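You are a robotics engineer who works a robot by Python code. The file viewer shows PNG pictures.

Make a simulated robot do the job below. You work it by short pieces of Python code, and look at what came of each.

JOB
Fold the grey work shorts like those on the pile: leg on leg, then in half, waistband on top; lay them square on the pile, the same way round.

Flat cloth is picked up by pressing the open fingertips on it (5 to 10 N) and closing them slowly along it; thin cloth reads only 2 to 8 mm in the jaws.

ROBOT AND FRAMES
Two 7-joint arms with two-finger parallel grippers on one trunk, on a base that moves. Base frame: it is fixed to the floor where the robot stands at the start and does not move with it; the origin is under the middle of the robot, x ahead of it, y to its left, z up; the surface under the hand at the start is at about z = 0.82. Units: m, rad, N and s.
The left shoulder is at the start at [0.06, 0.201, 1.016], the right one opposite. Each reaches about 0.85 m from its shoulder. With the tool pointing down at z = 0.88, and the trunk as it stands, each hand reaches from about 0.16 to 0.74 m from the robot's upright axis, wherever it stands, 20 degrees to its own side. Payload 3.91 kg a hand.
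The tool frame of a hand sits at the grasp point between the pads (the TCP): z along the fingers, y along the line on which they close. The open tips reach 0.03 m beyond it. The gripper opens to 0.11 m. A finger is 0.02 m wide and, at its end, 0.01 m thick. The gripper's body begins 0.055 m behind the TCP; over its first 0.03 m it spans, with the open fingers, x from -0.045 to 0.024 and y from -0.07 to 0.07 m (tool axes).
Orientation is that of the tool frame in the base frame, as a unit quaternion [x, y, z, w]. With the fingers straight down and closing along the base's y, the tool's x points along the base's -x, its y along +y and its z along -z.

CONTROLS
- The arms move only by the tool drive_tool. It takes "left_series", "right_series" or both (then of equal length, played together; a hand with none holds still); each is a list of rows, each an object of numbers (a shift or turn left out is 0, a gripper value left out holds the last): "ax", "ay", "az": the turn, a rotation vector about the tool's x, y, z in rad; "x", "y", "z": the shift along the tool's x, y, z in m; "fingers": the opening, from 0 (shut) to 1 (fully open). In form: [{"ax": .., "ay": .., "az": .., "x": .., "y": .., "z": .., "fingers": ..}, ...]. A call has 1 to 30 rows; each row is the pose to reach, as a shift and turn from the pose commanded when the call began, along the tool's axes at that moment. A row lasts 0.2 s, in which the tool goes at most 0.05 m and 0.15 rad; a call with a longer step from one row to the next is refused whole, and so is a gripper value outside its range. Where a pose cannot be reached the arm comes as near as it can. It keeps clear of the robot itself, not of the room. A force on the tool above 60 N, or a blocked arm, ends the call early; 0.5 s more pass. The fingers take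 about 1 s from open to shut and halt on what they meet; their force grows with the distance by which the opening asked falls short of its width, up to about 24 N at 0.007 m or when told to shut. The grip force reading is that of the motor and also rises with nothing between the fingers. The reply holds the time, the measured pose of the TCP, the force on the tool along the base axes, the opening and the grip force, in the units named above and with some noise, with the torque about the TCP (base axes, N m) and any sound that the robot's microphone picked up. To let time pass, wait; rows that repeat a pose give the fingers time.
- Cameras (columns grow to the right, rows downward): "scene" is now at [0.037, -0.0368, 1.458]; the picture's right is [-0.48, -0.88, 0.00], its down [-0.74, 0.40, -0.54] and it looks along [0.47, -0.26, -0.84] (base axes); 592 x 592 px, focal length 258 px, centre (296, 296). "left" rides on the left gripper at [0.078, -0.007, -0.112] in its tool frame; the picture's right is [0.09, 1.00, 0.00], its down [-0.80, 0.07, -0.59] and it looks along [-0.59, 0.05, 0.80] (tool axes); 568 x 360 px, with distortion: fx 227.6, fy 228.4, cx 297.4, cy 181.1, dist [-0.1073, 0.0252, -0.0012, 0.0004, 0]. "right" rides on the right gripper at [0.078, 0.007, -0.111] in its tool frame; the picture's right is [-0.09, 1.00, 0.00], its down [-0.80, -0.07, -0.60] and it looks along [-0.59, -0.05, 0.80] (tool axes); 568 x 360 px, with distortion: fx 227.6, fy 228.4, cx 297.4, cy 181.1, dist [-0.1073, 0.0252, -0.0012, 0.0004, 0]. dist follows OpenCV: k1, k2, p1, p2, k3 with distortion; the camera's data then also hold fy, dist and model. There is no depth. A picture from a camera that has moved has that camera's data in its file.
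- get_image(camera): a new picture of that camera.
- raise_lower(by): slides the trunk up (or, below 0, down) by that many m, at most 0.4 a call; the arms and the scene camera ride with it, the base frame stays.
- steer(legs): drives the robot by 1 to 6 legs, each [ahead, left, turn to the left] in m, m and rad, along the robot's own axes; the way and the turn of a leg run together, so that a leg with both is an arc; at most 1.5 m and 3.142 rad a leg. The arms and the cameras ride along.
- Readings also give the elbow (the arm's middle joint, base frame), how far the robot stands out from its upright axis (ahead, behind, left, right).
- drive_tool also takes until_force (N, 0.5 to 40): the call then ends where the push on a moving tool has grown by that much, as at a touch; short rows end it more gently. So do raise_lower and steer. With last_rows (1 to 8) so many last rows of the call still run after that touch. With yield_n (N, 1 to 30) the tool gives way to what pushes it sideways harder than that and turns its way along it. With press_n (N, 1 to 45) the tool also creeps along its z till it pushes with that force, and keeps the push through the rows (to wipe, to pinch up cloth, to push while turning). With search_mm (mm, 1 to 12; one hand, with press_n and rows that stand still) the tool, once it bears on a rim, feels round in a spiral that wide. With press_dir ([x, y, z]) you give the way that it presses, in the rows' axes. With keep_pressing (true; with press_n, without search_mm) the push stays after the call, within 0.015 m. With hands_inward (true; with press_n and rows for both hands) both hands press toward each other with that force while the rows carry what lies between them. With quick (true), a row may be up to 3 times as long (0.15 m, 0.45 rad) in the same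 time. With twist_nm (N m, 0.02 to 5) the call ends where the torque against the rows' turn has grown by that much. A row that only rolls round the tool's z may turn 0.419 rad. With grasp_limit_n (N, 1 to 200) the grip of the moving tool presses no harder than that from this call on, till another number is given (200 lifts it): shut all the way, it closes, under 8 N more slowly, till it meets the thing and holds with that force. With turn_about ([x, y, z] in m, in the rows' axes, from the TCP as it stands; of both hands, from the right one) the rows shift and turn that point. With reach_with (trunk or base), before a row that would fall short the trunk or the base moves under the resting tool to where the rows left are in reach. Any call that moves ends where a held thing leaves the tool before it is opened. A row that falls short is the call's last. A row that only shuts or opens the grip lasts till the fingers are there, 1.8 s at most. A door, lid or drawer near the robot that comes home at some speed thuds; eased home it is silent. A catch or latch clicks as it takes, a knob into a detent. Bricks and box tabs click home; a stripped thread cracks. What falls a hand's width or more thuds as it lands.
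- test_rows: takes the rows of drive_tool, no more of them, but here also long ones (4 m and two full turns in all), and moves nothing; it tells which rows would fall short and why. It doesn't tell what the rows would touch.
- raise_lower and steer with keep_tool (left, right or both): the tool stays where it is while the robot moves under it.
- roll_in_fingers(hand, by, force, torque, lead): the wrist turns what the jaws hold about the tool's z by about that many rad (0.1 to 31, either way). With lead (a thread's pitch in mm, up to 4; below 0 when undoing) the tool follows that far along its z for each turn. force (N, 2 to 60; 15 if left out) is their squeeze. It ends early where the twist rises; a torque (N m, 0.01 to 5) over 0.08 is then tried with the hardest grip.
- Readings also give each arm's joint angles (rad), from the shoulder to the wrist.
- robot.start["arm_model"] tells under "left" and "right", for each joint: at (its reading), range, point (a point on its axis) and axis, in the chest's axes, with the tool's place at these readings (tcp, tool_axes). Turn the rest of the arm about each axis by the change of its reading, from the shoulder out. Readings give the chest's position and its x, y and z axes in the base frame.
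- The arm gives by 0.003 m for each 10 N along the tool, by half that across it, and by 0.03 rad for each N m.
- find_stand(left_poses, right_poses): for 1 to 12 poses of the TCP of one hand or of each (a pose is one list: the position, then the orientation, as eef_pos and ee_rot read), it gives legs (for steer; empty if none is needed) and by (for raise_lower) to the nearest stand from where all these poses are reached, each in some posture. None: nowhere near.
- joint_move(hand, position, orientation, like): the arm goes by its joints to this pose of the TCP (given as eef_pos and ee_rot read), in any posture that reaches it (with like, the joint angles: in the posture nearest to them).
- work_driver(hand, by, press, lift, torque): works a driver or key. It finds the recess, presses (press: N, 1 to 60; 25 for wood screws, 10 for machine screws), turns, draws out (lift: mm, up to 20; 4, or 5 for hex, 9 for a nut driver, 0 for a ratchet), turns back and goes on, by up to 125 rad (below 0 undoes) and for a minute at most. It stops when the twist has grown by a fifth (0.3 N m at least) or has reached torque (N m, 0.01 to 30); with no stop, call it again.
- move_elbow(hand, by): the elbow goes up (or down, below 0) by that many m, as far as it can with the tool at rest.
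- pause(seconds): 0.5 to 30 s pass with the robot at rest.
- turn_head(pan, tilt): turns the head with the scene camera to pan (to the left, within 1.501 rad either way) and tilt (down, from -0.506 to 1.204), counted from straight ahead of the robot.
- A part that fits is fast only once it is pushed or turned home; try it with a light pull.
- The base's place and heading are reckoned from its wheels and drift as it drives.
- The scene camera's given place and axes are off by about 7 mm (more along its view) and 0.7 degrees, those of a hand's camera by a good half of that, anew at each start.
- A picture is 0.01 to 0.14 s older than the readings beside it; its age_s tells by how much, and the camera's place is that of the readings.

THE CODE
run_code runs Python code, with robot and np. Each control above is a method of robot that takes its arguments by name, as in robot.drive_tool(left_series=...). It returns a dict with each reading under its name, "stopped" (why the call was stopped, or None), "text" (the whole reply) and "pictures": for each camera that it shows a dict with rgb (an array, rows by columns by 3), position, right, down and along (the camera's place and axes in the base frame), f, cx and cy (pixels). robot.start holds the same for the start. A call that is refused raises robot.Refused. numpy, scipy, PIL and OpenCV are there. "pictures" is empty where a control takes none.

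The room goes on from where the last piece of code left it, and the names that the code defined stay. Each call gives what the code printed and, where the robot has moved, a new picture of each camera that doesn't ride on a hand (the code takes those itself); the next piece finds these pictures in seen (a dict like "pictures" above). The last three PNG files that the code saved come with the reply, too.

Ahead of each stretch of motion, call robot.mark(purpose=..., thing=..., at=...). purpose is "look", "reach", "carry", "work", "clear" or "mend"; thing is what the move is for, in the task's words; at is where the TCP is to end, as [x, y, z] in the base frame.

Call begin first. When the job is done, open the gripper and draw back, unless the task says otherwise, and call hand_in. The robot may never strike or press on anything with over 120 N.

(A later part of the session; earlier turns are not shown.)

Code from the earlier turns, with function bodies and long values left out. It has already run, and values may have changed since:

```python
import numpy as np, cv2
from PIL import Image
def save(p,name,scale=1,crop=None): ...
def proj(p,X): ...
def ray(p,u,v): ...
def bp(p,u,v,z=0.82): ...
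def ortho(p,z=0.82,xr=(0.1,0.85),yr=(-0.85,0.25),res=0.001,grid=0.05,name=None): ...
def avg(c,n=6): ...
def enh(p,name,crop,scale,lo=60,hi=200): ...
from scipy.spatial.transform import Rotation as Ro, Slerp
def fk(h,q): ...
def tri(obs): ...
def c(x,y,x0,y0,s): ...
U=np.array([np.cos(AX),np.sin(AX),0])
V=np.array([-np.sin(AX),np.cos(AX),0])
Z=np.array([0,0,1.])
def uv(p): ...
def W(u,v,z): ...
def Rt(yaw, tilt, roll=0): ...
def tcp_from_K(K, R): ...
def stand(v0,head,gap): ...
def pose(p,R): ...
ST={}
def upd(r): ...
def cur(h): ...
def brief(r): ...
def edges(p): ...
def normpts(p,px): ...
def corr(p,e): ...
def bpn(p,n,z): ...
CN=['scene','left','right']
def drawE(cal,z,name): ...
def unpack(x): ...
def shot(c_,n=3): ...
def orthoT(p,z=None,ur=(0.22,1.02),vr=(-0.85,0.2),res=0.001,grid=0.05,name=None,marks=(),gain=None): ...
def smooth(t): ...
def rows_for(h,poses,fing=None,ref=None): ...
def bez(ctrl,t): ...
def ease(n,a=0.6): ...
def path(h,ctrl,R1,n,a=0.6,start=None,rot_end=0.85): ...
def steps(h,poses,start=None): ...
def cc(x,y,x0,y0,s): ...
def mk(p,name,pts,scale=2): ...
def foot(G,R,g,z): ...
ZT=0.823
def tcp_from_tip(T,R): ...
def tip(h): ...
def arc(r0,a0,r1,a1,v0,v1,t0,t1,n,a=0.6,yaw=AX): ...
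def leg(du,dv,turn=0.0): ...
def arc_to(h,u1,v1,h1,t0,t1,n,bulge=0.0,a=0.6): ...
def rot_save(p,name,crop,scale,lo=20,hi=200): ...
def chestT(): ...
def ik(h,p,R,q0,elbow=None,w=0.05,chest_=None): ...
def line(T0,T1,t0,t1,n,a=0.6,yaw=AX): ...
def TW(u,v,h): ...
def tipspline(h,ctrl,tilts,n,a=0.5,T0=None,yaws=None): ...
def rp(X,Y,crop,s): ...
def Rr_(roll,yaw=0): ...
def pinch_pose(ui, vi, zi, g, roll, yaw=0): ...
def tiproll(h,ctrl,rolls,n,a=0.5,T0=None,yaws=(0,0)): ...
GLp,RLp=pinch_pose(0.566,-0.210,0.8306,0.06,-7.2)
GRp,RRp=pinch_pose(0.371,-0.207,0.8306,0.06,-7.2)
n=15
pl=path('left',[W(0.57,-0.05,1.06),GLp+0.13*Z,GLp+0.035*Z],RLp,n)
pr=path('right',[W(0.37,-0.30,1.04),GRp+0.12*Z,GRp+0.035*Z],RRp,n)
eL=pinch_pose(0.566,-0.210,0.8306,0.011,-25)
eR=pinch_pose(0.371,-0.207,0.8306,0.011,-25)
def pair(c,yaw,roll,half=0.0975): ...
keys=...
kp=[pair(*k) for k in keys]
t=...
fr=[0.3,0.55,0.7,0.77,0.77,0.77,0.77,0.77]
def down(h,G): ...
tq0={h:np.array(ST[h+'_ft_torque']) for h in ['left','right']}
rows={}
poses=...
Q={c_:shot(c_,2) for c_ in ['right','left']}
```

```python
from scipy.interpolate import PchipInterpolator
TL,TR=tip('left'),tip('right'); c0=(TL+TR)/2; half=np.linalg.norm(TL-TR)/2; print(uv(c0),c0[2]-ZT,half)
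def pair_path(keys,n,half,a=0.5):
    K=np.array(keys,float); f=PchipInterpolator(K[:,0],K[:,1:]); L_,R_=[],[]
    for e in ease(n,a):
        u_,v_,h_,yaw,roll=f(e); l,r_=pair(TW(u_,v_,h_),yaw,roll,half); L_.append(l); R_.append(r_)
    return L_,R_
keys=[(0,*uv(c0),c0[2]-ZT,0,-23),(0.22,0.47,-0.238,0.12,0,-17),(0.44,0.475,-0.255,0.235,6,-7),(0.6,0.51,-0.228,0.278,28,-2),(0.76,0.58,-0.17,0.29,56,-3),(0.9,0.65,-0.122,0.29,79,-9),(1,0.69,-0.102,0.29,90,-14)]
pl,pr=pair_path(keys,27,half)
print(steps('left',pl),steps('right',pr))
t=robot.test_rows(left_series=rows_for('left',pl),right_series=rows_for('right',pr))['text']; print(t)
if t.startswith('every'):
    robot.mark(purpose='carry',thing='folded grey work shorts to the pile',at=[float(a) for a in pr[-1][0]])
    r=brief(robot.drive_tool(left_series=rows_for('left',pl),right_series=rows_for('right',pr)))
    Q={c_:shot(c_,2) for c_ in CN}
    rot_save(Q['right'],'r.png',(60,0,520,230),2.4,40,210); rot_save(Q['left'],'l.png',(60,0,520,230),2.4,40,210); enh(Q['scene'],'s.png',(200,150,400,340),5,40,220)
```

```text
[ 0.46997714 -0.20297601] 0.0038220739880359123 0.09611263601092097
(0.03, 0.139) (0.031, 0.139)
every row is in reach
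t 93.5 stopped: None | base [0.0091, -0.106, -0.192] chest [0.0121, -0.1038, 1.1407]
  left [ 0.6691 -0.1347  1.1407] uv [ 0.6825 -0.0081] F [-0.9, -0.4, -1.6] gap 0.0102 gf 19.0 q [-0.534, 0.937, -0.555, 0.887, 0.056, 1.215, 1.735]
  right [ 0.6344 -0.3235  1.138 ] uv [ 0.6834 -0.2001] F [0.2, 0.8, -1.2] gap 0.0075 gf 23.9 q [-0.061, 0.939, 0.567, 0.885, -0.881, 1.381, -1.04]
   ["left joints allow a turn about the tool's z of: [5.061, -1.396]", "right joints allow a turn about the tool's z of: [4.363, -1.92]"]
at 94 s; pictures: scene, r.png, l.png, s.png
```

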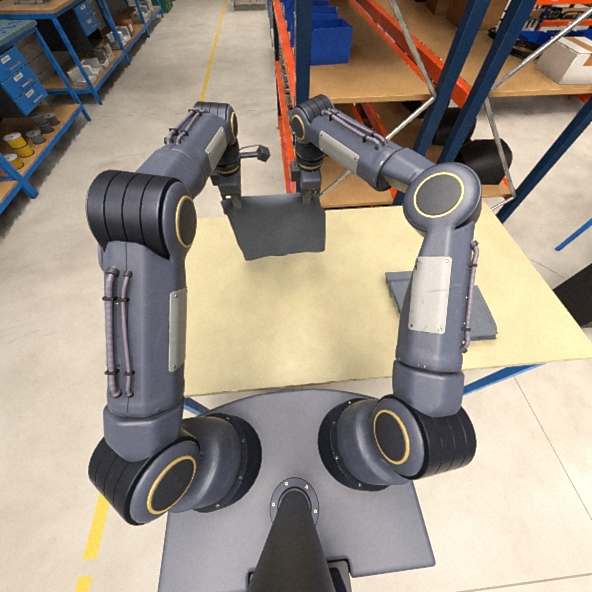

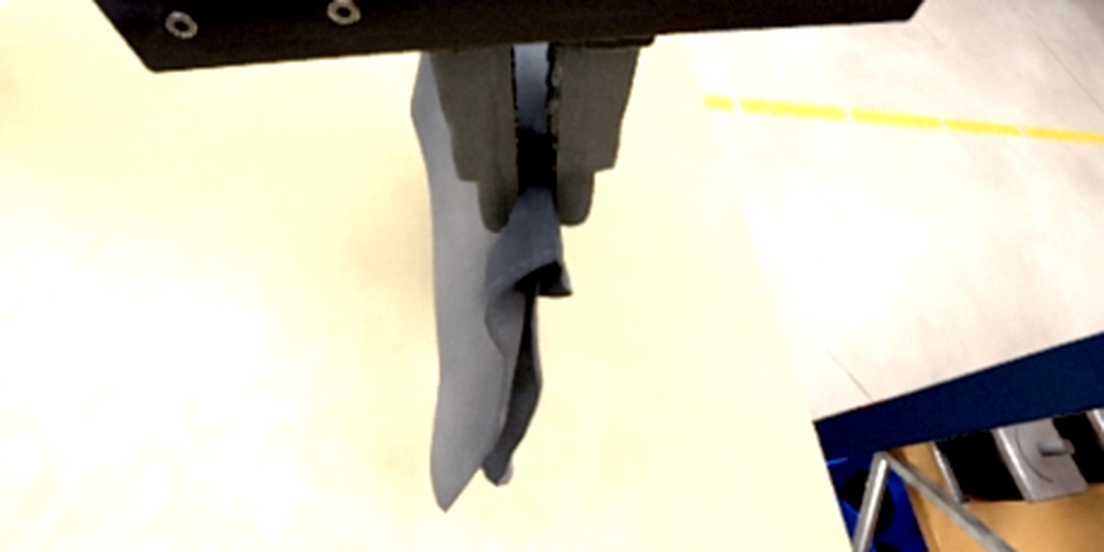

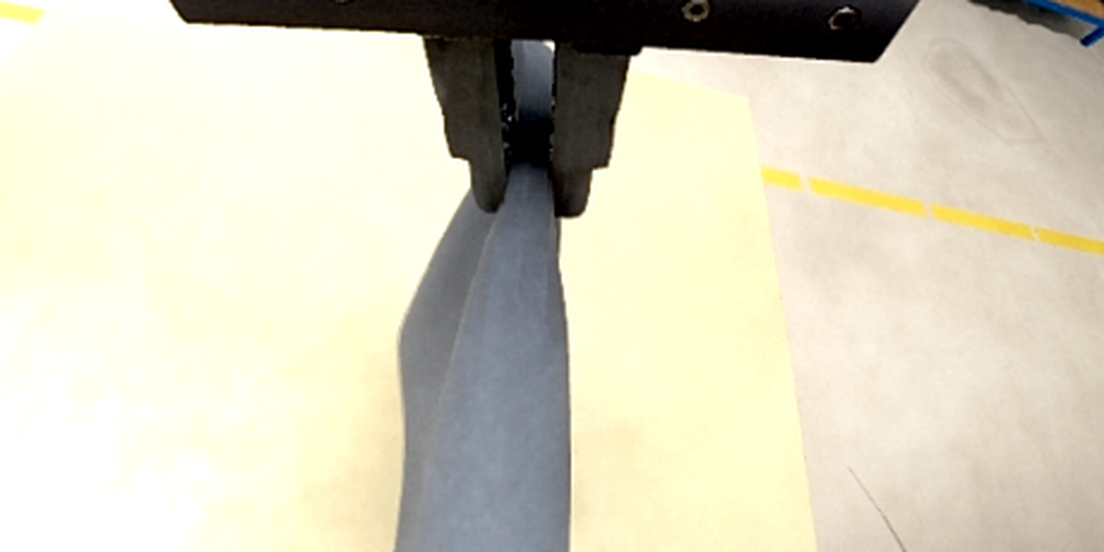

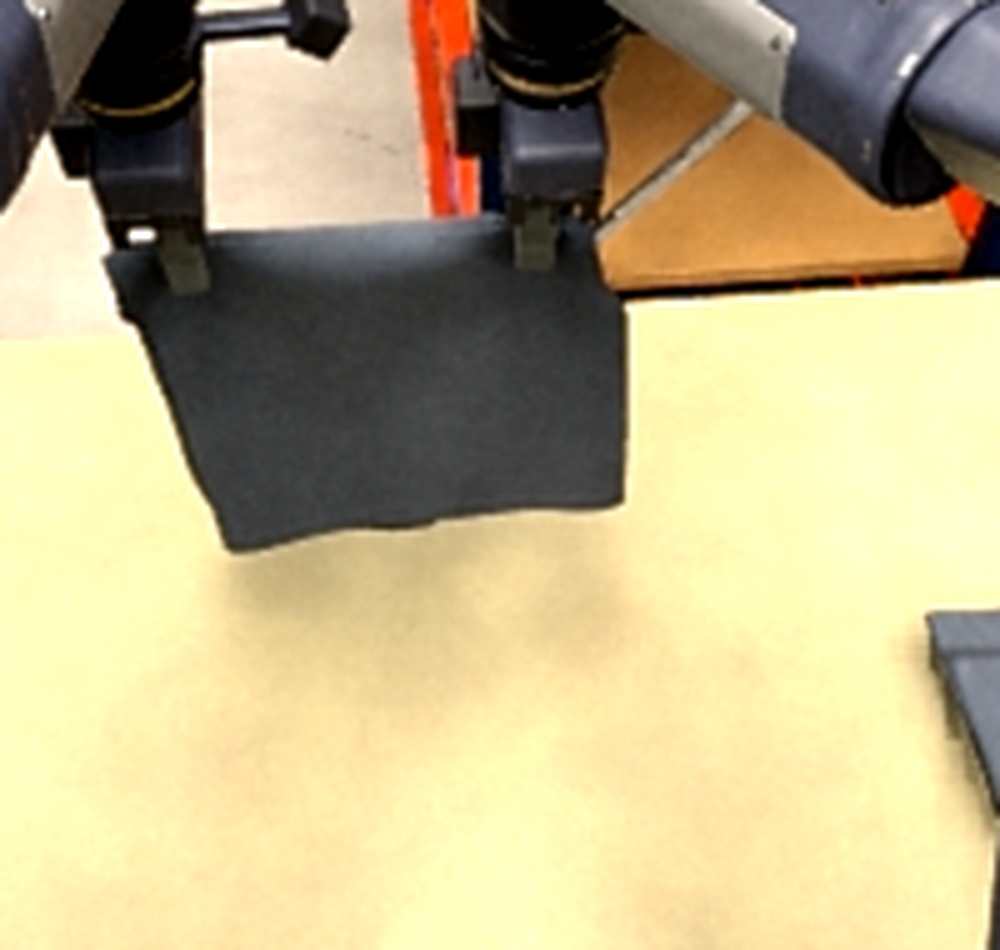

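```python
b=np.array(ST['robot x, y, heading']); bu,bv=uv(b[:2]); cu,cv_=uv((tip('left')+tip('right'))/2); print(bu,bv,cu,cv_)
du=-0.10-bu; dv=-0.610-cv_
robot.mark(purpose='carry',thing='folded grey work shorts to the pile',at=[float(a) for a in cur('right')[0]+du*U+dv*V])
r=brief(robot.steer(legs=[leg(du,dv)]))
Q={c_:shot(c_,4) for c_ in CN}; Q9=dict(Q)
for c_ in CN: orthoT(Q[c_],z=0.849,ur=(0.22,0.72),vr=(-0.9,-0.35),res=0.0006,grid=0.05,name=f'o_{c_}.png',gain=(40,220))
```

```text
0.02862243767941808 -0.10246739023361445 0.6901051771098549 -0.10412377954209148
t 97.9 stopped: None | base [-0.209, -0.573, -0.193] chest [-0.2013, -0.5713, 1.1406]
  left [ 0.456  -0.6048  1.1405] uv [ 0.5604 -0.5096] F [-0.9, -0.6, -1.6] gap 0.0102 gf 18.7 q [-0.532, 0.939, -0.555, 0.885, 0.056, 1.215, 1.733]
  right [ 0.4198 -0.7936  1.1385] uv [ 0.5598 -0.7019] F [0.4, 0.7, -1.2] gap 0.0075 gf 24.1 q [-0.061, 0.939, 0.567, 0.885, -0.881, 1.382, -1.04]
at 99 s; pictures: scene, o_scene.png, o_left.png, o_right.png
```

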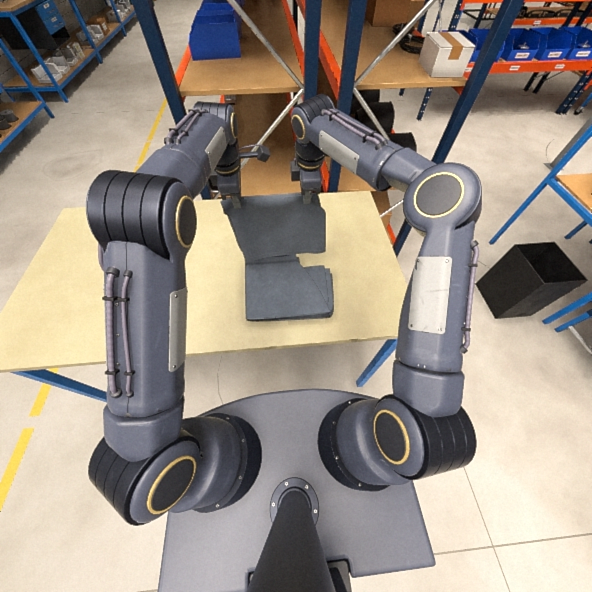

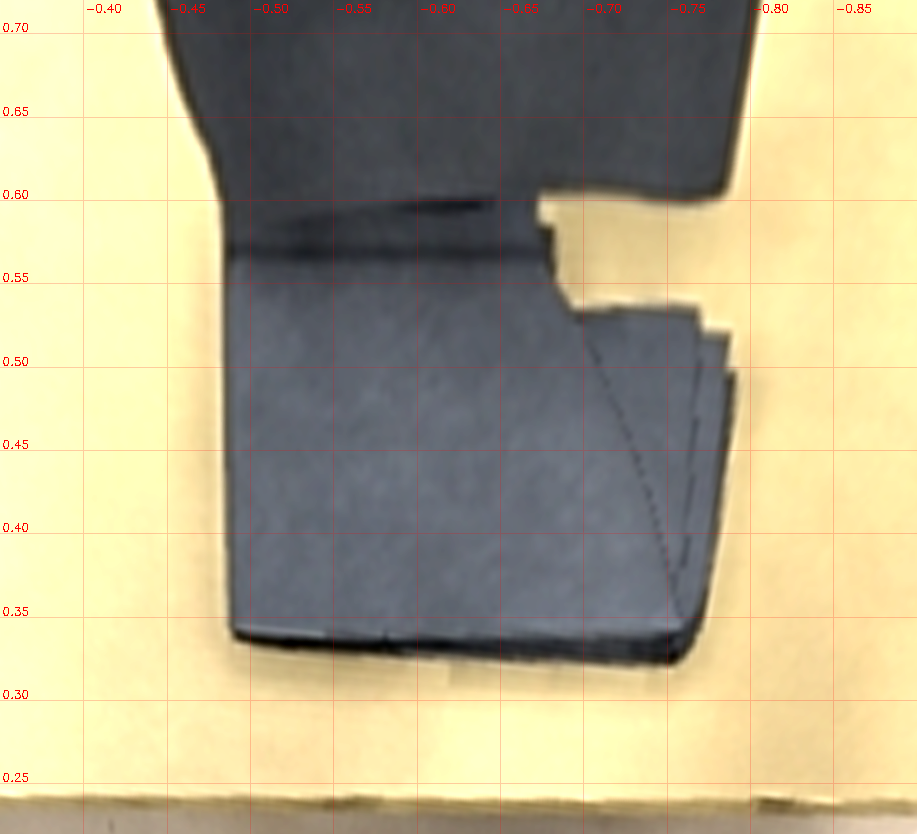

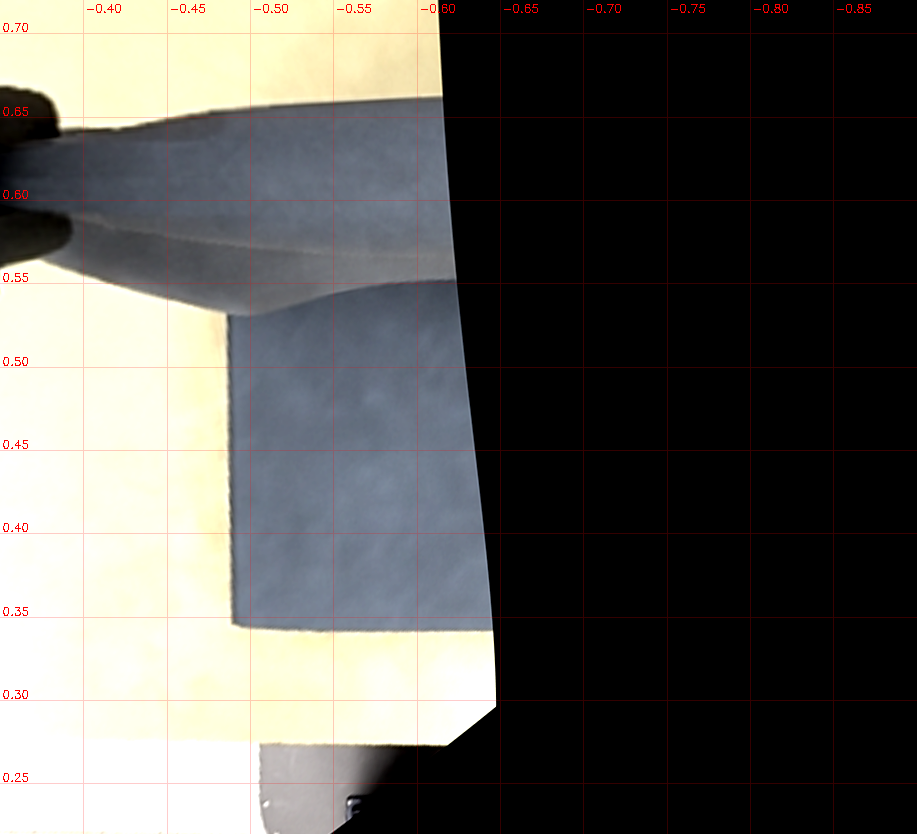

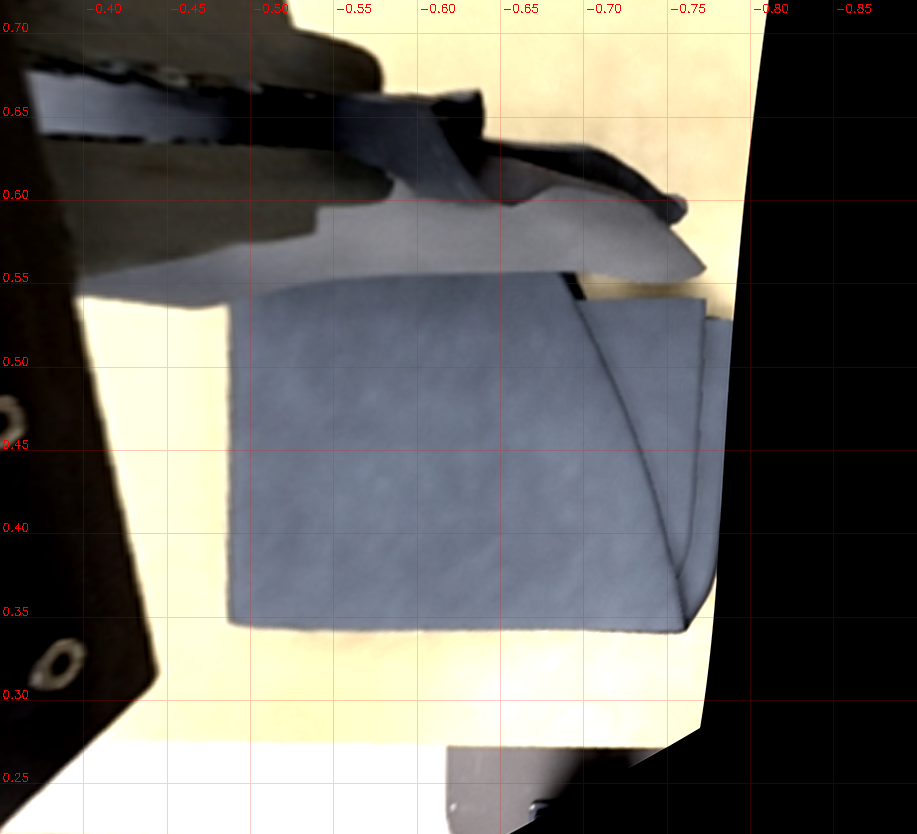

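```python
TL,TR=tip('left'),tip('right'); c0=(TL+TR)/2
keys=[(0,*uv(c0),c0[2]-ZT,90,-14),(0.16,0.625,-0.611,0.255,90,-27),(0.28,0.64,-0.613,0.218,90,-35),(0.38,0.618,-0.613,0.194,90,-40),(0.7,0.505,-0.613,0.117,90,-45),(1,0.402,-0.613,0.047,90,-45)]
pl,pr=pair_path(keys,24,half,0.4)
print(steps('left',pl),steps('right',pr))
ex=[pair(TW(0.385,-0.613,0.043),90,-45,half),pair(TW(0.33,-0.613,0.07),90,-45,half),pair(TW(0.33,-0.613,0.16),90,-25,half+0.04)]
t=robot.test_rows(left_series=rows_for('left',pl+[e[0] for e in ex]),right_series=rows_for('right',pr+[e[1] for e in ex]))['text']; print(t)
if t.startswith('every'):
    robot.mark(purpose='carry',thing='lay the folded grey work shorts on the pile',at=[float(a) for a in pr[-1][0]])
    r=brief(robot.drive_tool(left_series=rows_for('left',pl),right_series=rows_for('right',pr)))
    Q={c_:shot(c_,3) for c_ in CN}
    rot_save(Q['right'],'r.png',(0,0,500,230),2.3,40,210); rot_save(Q['left'],'l.png',(0,0,500,230),2.3,40,210)
    orthoT(Q['scene'],z=0.86,ur=(0.22,0.72),vr=(-0.9,-0.35),res=0.0006,grid=0.05,name='o_scene.png',gain=(40,220))
```

```text
(0.023, 0.053) (0.023, 0.053)
every row is in reach
t 104.2 stopped: None | base [-0.209, -0.5731, -0.193] chest [-0.2022, -0.5714, 1.141]
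  left [ 0.2787 -0.5789  0.8916] uv [ 0.3813 -0.5171] F [-1.0, 0.2, 0.0] gap 0.0105 gf 18.9 q [-0.885, 1.225, -0.661, 2.145, 0.199, -0.602, 2.011]
  right [ 0.2424 -0.7674  0.8916] uv [ 0.3807 -0.7091] F [1.5, 0.4, -0.3] gap 0.0075 gf 23.9 q [0.051, 1.026, 0.257, 2.176, -2.595, 0.988, 0.876]
   ["left joints allow a turn about the tool's z of: [1.745, -3.316]", "right joints allow a turn about the tool's z of: [3.316, -2.094]"]
at 105 s; pictures: scene, r.png, l.png, o_scene.png
```

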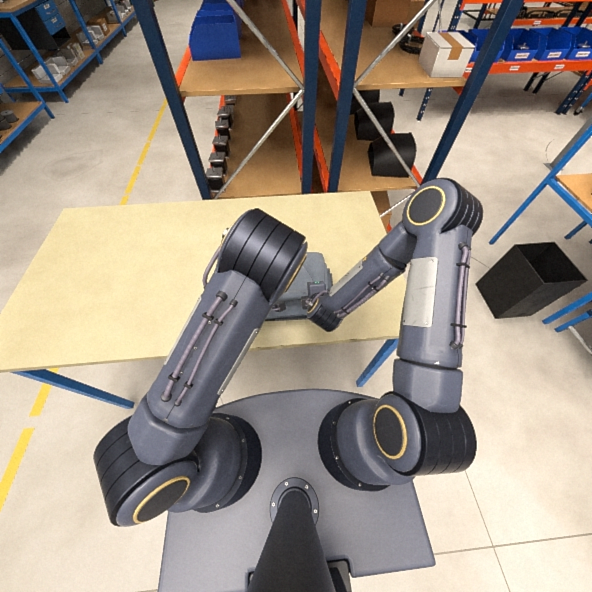

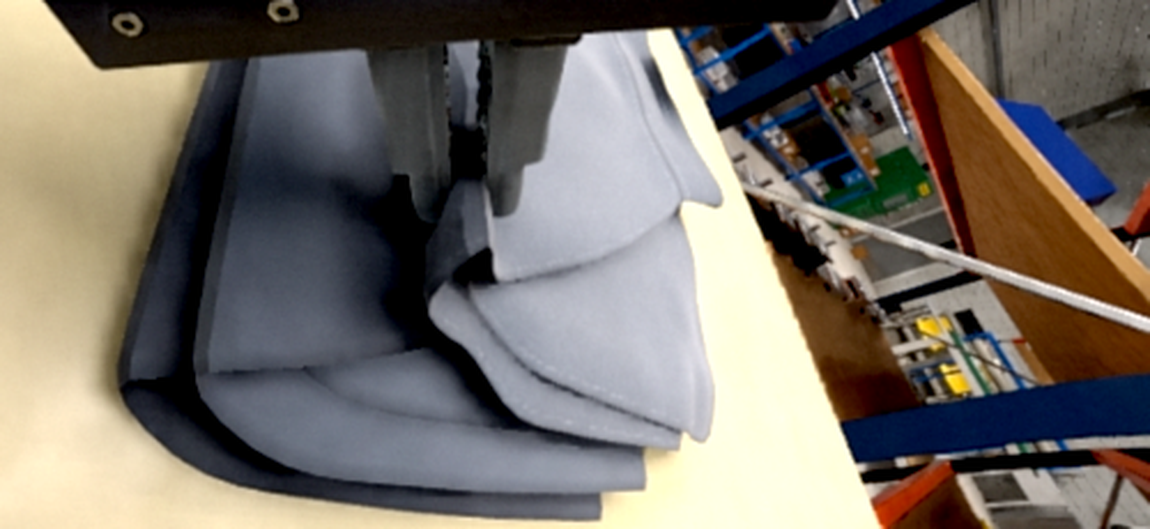

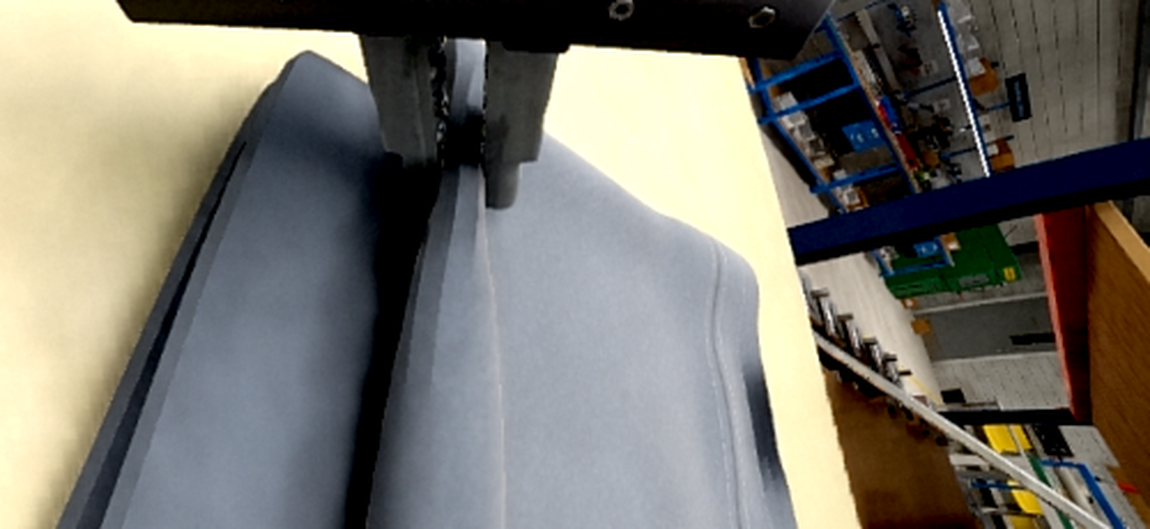

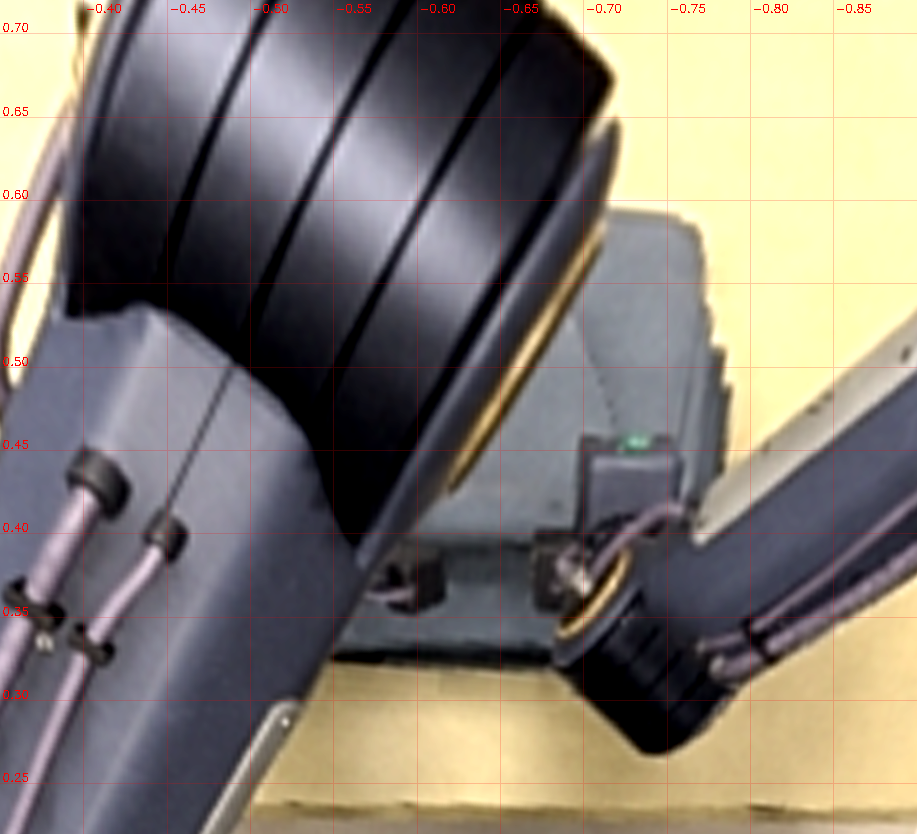

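```python
for c_ in ['left','right']: orthoT(Q[c_],z=0.86,ur=(0.28,0.70),vr=(-0.85,-0.42),res=0.0005,grid=0.05,name=f'o_{c_}.png',gain=(40,220)); print(uv(Q[c_]['position']),Q[c_]['position'][2])
cr=(0,0,500,230)
for n_,a in [('waist corner',(722,203)),('seam end',(682,203)),('hem corner top',(706,440)),('hem corner low',(678,448)),('nose end',(432,310)),('pile hem1',(645,488)),('pile near right',(198,375))]:
    print(n_,[(z,uv(bp(Q['right'],*rp(*a,cr,2.3),z)).round(3).tolist()) for z in (0.84,0.85,0.86,0.87)])
```

```text
[ 0.3045509  -0.59603166] 0.9779058526158051
[ 0.29997628 -0.78306842] 0.9654920153108407
waist corner [(0.84, [0.792, -0.584]), (0.85, [0.753, -0.599]), (0.86, [0.714, -0.615]), (0.87, [0.675, -0.631])]
seam end [(0.84, [0.681, -0.616]), (0.85, [0.651, -0.629]), (0.86, [0.62, -0.643]), (0.87, [0.59, -0.656])]
hem corner top [(0.84, [0.597, -0.775]), (0.85, [0.574, -0.776]), (0.86, [0.55, -0.777]), (0.87, [0.526, -0.777])]
hem corner low [(0.84, [0.564, -0.777]), (0.85, [0.543, -0.778]), (0.86, [0.522, -0.778]), (0.87, [0.501, -0.779])]
nose end [(0.84, [0.415, -0.733]), (0.85, [0.406, -0.737]), (0.86, [0.397, -0.741]), (0.87, [0.388, -0.745])]
pile hem1 [(0.84, [0.525, -0.79]), (0.85, [0.507, -0.79]), (0.86, [0.489, -0.789]), (0.87, [0.471, -0.789])]
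pile near right [(0.84, [0.345, -0.758]), (0.85, [0.341, -0.76]), (0.86, [0.338, -0.762]), (0.87, [0.334, -0.764])]
at 105 s; pictures: o_left.png, o_right.png
```

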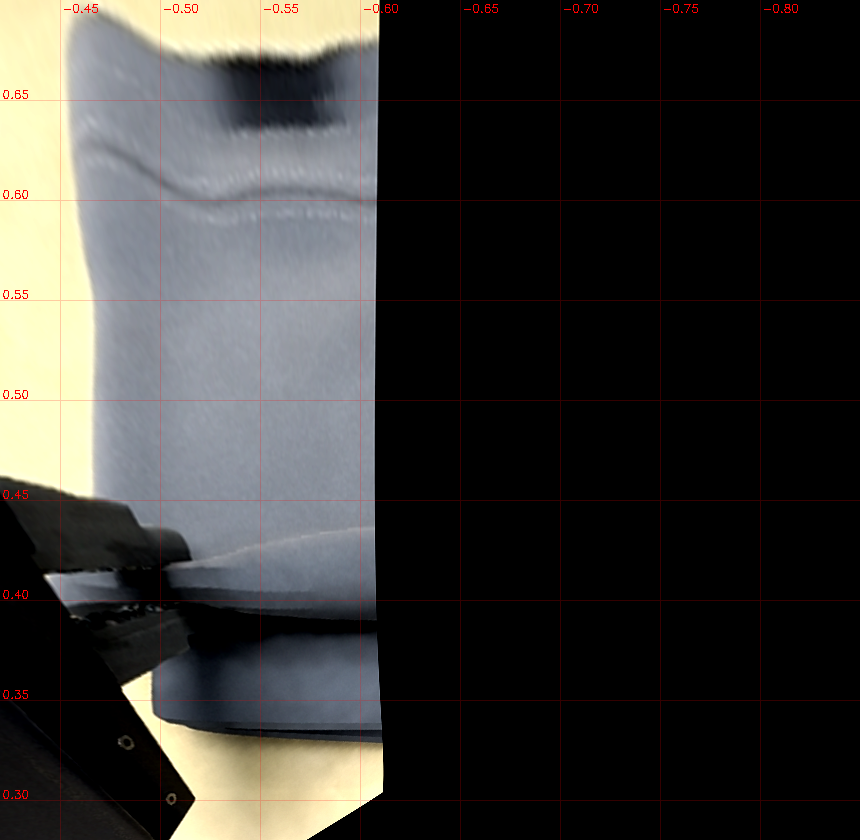

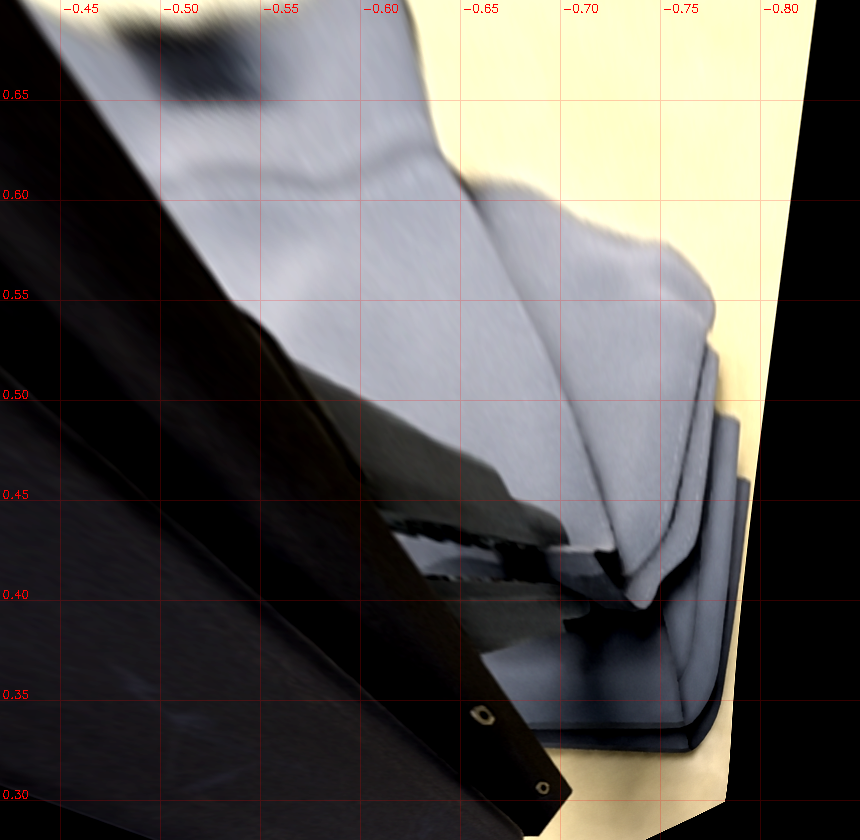

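```python
TL,TR=tip('left'),tip('right'); c0=(TL+TR)/2
pl,pr=pair_path([(0,*uv(c0),c0[2]-ZT,90,-45),(0.5,0.382,-0.620,0.045,90,-45),(1,0.363,-0.623,0.044,90,-45)],7,half)
R45=Rr_(-45,90); cE=TW(0.363,-0.623,0.044)
op=[pair(cE-0.0175*a*R45[:,1],90,-45,half) for a in (0.3,0.7,1)]
c1=cE-0.0175*R45[:,1]
K=np.array([(0,*uv(c1),c1[2]-ZT,-45,half),(0.25,0.338,-0.623,0.068,-45,half),(0.45,0.318,-0.623,0.105,-38,half+0.01),(0.75,0.345,-0.623,0.18,-18,half+0.08),(1,0.40,-0.623,0.23,0,half+0.17)])
f_=PchipInterpolator(K[:,0],K[:,1:]); wd=[]
for e in ease(14,0.4):
    u_,v_,h_,ro,hf=f_(e); wd.append(pair(TW(u_,v_,h_),90,ro,hf))
rl=[a[0] for a in op+wd]; rr=[a[1] for a in op+wd]
print(steps('left',pl+rl),steps('right',pr+rr))
t=robot.test_rows(left_series=rows_for('left',pl+rl),right_series=rows_for('right',pr+rr))['text']; print(t)
if t.startswith('every'):
    robot.mark(purpose='carry',thing='lay the folded grey work shorts square on the pile',at=[float(a) for a in pr[-1][0]])
    r=brief(robot.drive_tool(left_series=rows_for('left',pl),right_series=rows_for('right',pr)))
    Q={c_:shot(c_,3) for c_ in CN}
    rot_save(Q['right'],'r.png',(0,0,500,230),2.3,40,210); rot_save(Q['left'],'l.png',(0,0,500,230),2.3,40,210)
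    orthoT(Q['scene'],z=0.855,ur=(0.22,0.72),vr=(-0.9,-0.35),res=0.0006,grid=0.05,name='o_scene.png',gain=(40,220))
```

```text
(0.035, 0.106) (0.035, 0.106)
every row is in reach
t 106.5 stopped: None | base [-0.209, -0.5731, -0.193] chest [-0.2025, -0.5714, 1.141]
  left [ 0.2373 -0.5819  0.8874] uv [ 0.3412 -0.5277] F [-0.7, 0.5, 0.4] gap 0.0105 gf 19.2 q [-0.976, 1.265, -0.618, 2.241, 0.314, -0.684, 2.018]
  right [ 0.203  -0.7708  0.8877] uv [ 0.3426 -0.7197] F [2.4, 0.7, 1.4] gap 0.0075 gf 24.0 q [0.082, 1.045, 0.253, 2.297, -2.67, 1.108, 0.949]
   ["left joints allow a turn about the tool's z of: [1.571, -3.316]", "right joints allow a turn about the tool's z of: [3.142, -1.92]"]
at 107 s; pictures: scene, r.png, l.png, o_scene.png
```

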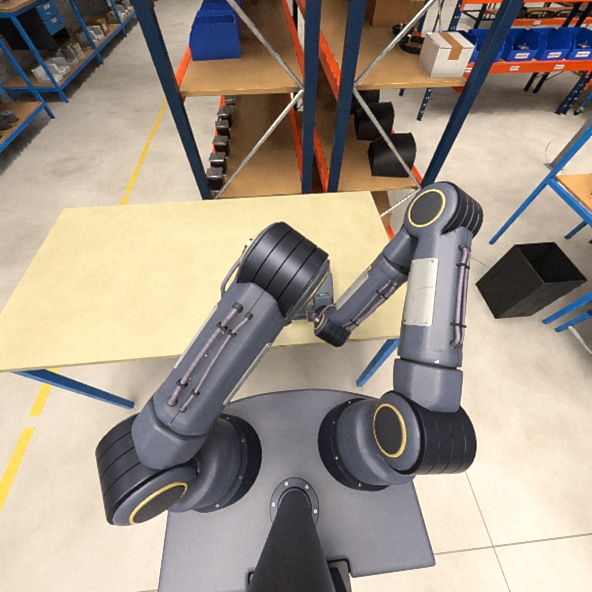

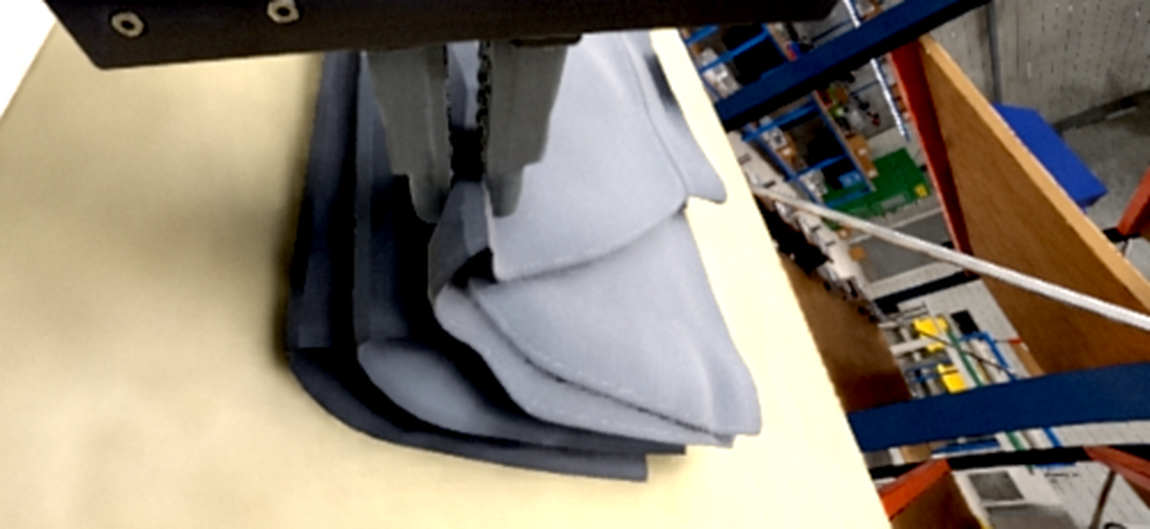

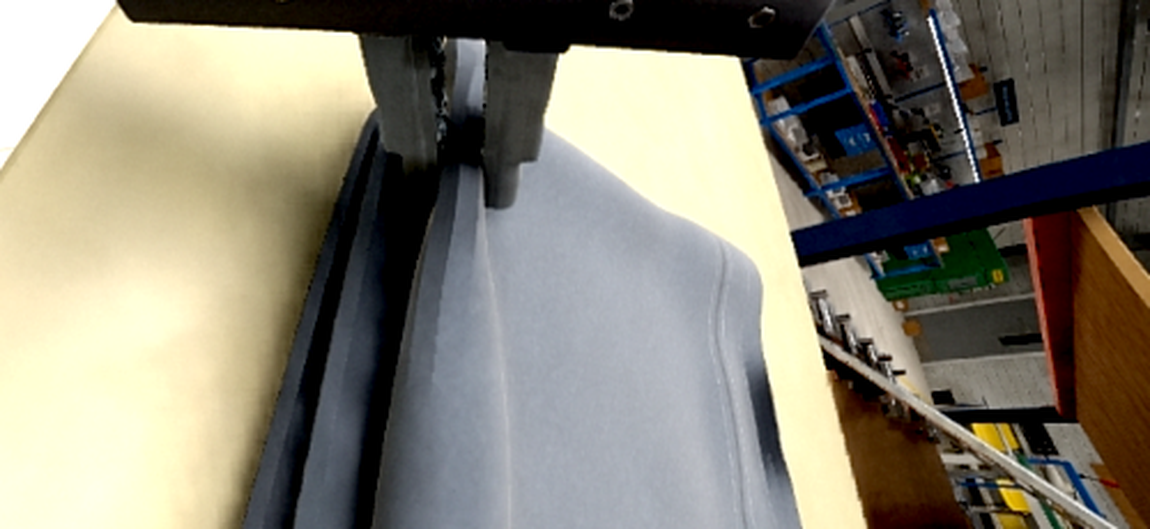

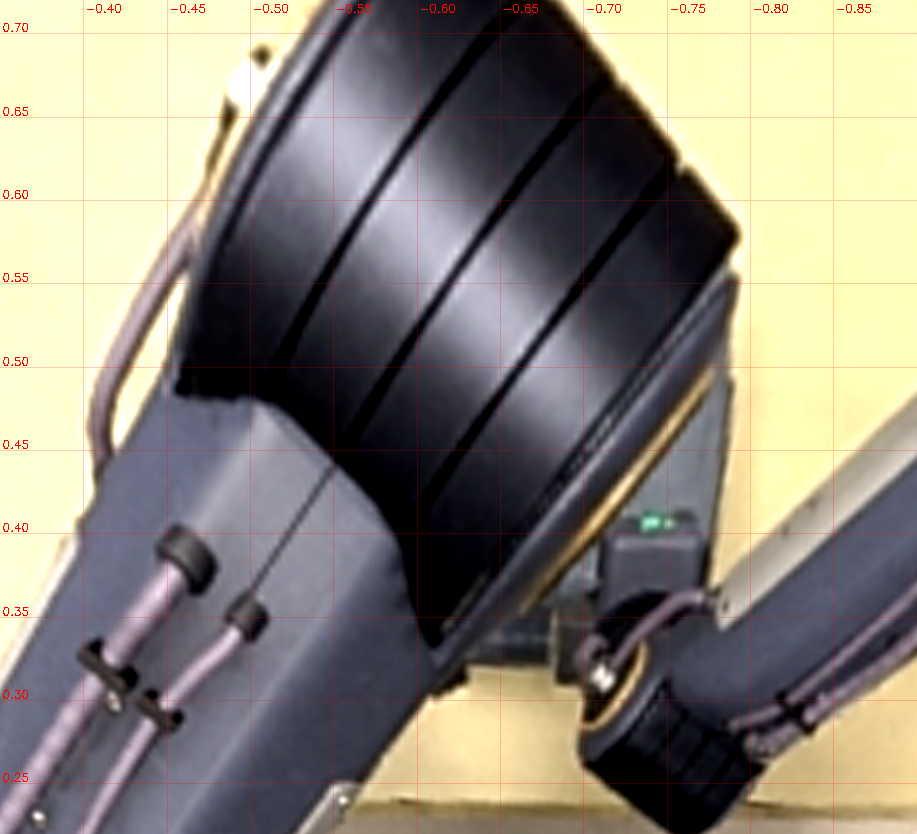

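```python
f=[0.2,0.32,0.41]+[0.41]*14
# a touch higher than planned: the right lower finger already brushes the pile
rl2=[(p+0.002*Z,R) for p,R in rl]; rr2=[(p+0.003*Z,R) for p,R in rr]
robot.mark(purpose='clear',thing='folded grey work shorts on the pile',at=[float(a) for a in rr2[-1][0]])
r=brief(robot.drive_tool(left_series=rows_for('left',rl2,f),right_series=rows_for('right',rr2,f)))
Q={c_:shot(c_,5) for c_ in CN}; QA=dict(Q)
save(Q['right'],'r.png',2); enh(Q['scene'],'s.png',(225,235,355,335),8,40,220)
orthoT(Q['scene'],z=0.86,ur=(0.22,0.72),vr=(-0.9,-0.35),res=0.0006,grid=0.05,name='o_scene.png',gain=(40,220))
```

```text
t 110.4 stopped: None | base [-0.209, -0.573, -0.193] chest [-0.2021, -0.5712, 1.1411]
  left [ 0.3265 -0.4238  1.0842] uv [ 0.3995 -0.3558] F [-0.3, -0.1, -0.1] gap 0.0452 gf 0.1 q [-0.576, 0.606, -0.817, 1.574, 0.098, 1.082, 1.4]
  right [ 0.2277 -0.9476  1.0861] uv [ 0.3997 -0.8888] F [-0.4, 0.1, -0.2] gap 0.0456 gf 0.0 q [0.358, 0.496, 0.412, 1.532, -0.579, 1.222, -1.337]
   ["left joints allow a turn about the tool's z of: [4.887, -2.269]", "right joints allow a turn about the tool's z of: [5.585, -1.92]"]
at 110 s; pictures: scene, r.png, s.png, o_scene.png
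```

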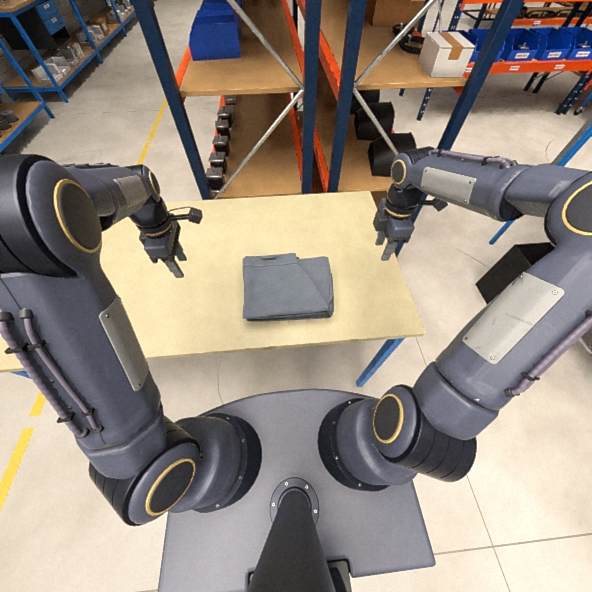

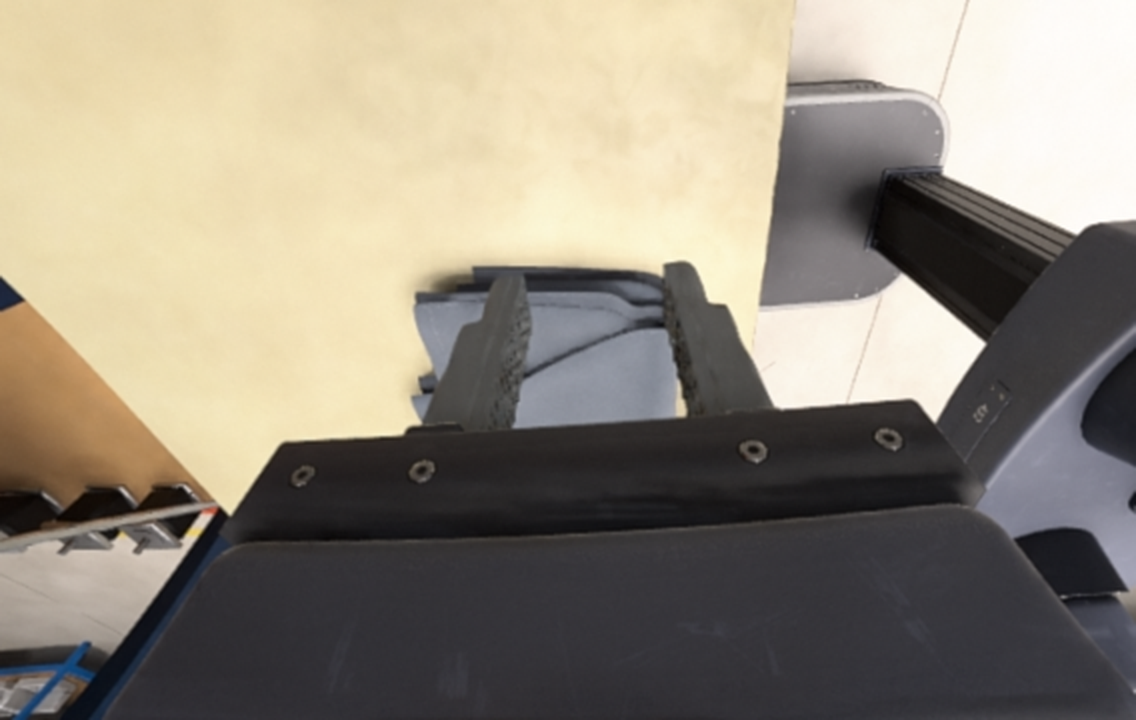

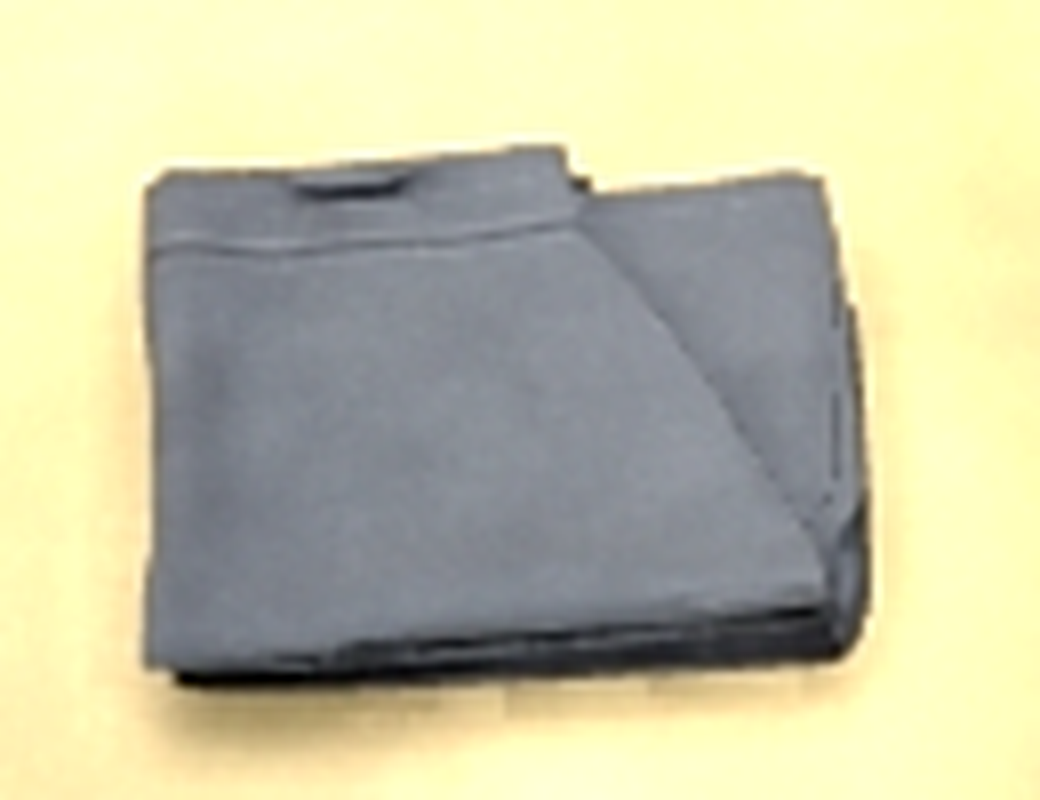

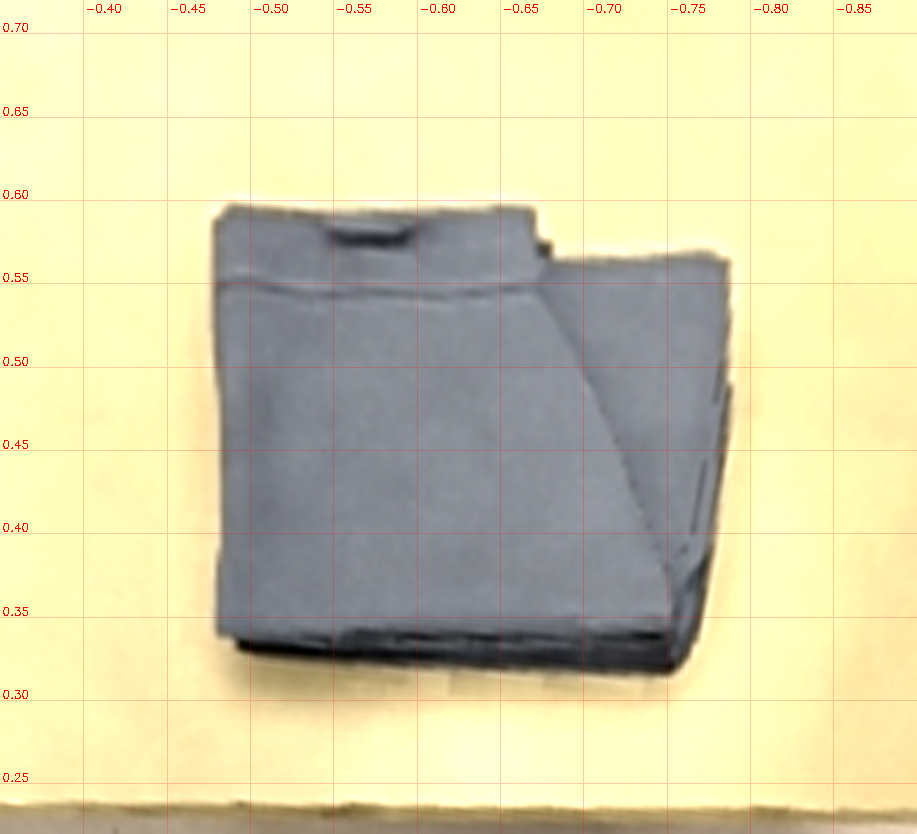

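```python
enh(QA['right'],'r.png',(190,115,360,225),7,30,200)
save(QA['left'],'l.png',2)
sc=lambda X,Y:(X/8+225-0.5,Y/8+235-0.5)
for n_,a,b in [('waist corner',(566,145),(412,397)),('hem corner',(822,178),(414,305))]:
    X,e=tri([(QA['scene'],*sc(*a)),(QA['right'],b[0]/2-0.5,b[1]/2-0.5)]); print(n_,uv(X).round(3),X[2].round(3),e)
pts={n_:uv(bp(QA['scene'],*sc(*a),0.863)) for n_,a in dict(nearL=(145,665),nearR=(818,600),farL=(150,178),farR=(566,145)).items()}
print({k:v.round(3).tolist() for k,v in pts.items()})
print('fold edge',np.degrees(np.arctan2(pts['nearR'][0]-pts['nearL'][0],pts['nearL'][1]-pts['nearR'][1])),'side edge',np.degrees(np.arctan2(pts['farL'][1]-pts['nearL'][1],pts['farL'][0]-pts['nearL'][0])))
a=orthoT(QA['scene'],z=0.849,ur=(0.27,0.68),vr=(-0.85,-0.42),res=0.0007,grid=0.05,gain=(40,220)); b=orthoT(Q9['scene'],z=0.849,ur=(0.27,0.68),vr=(-0.85,-0.42),res=0.0007,grid=0.05,gain=(40,220))
Image.fromarray(np.hstack([b,a])).save('cmp.png')
```

```text
waist corner [ 0.609 -0.674] 0.844 [array([0.1, 0.2]), array([-0.4,  0.3])]
hem corner [ 0.562 -0.787] 0.86 [array([0.1, 0.3]), array([-0.5,  0.4])]
{'nearL': [0.339, -0.48], 'nearR': [0.342, -0.748], 'farL': [0.591, -0.48], 'farR': [0.593, -0.672]}
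fold edge 0.6280366991616624 side edge 0.026963780232959898
at 110 s; pictures: r.png, l.png, cmp.png
```

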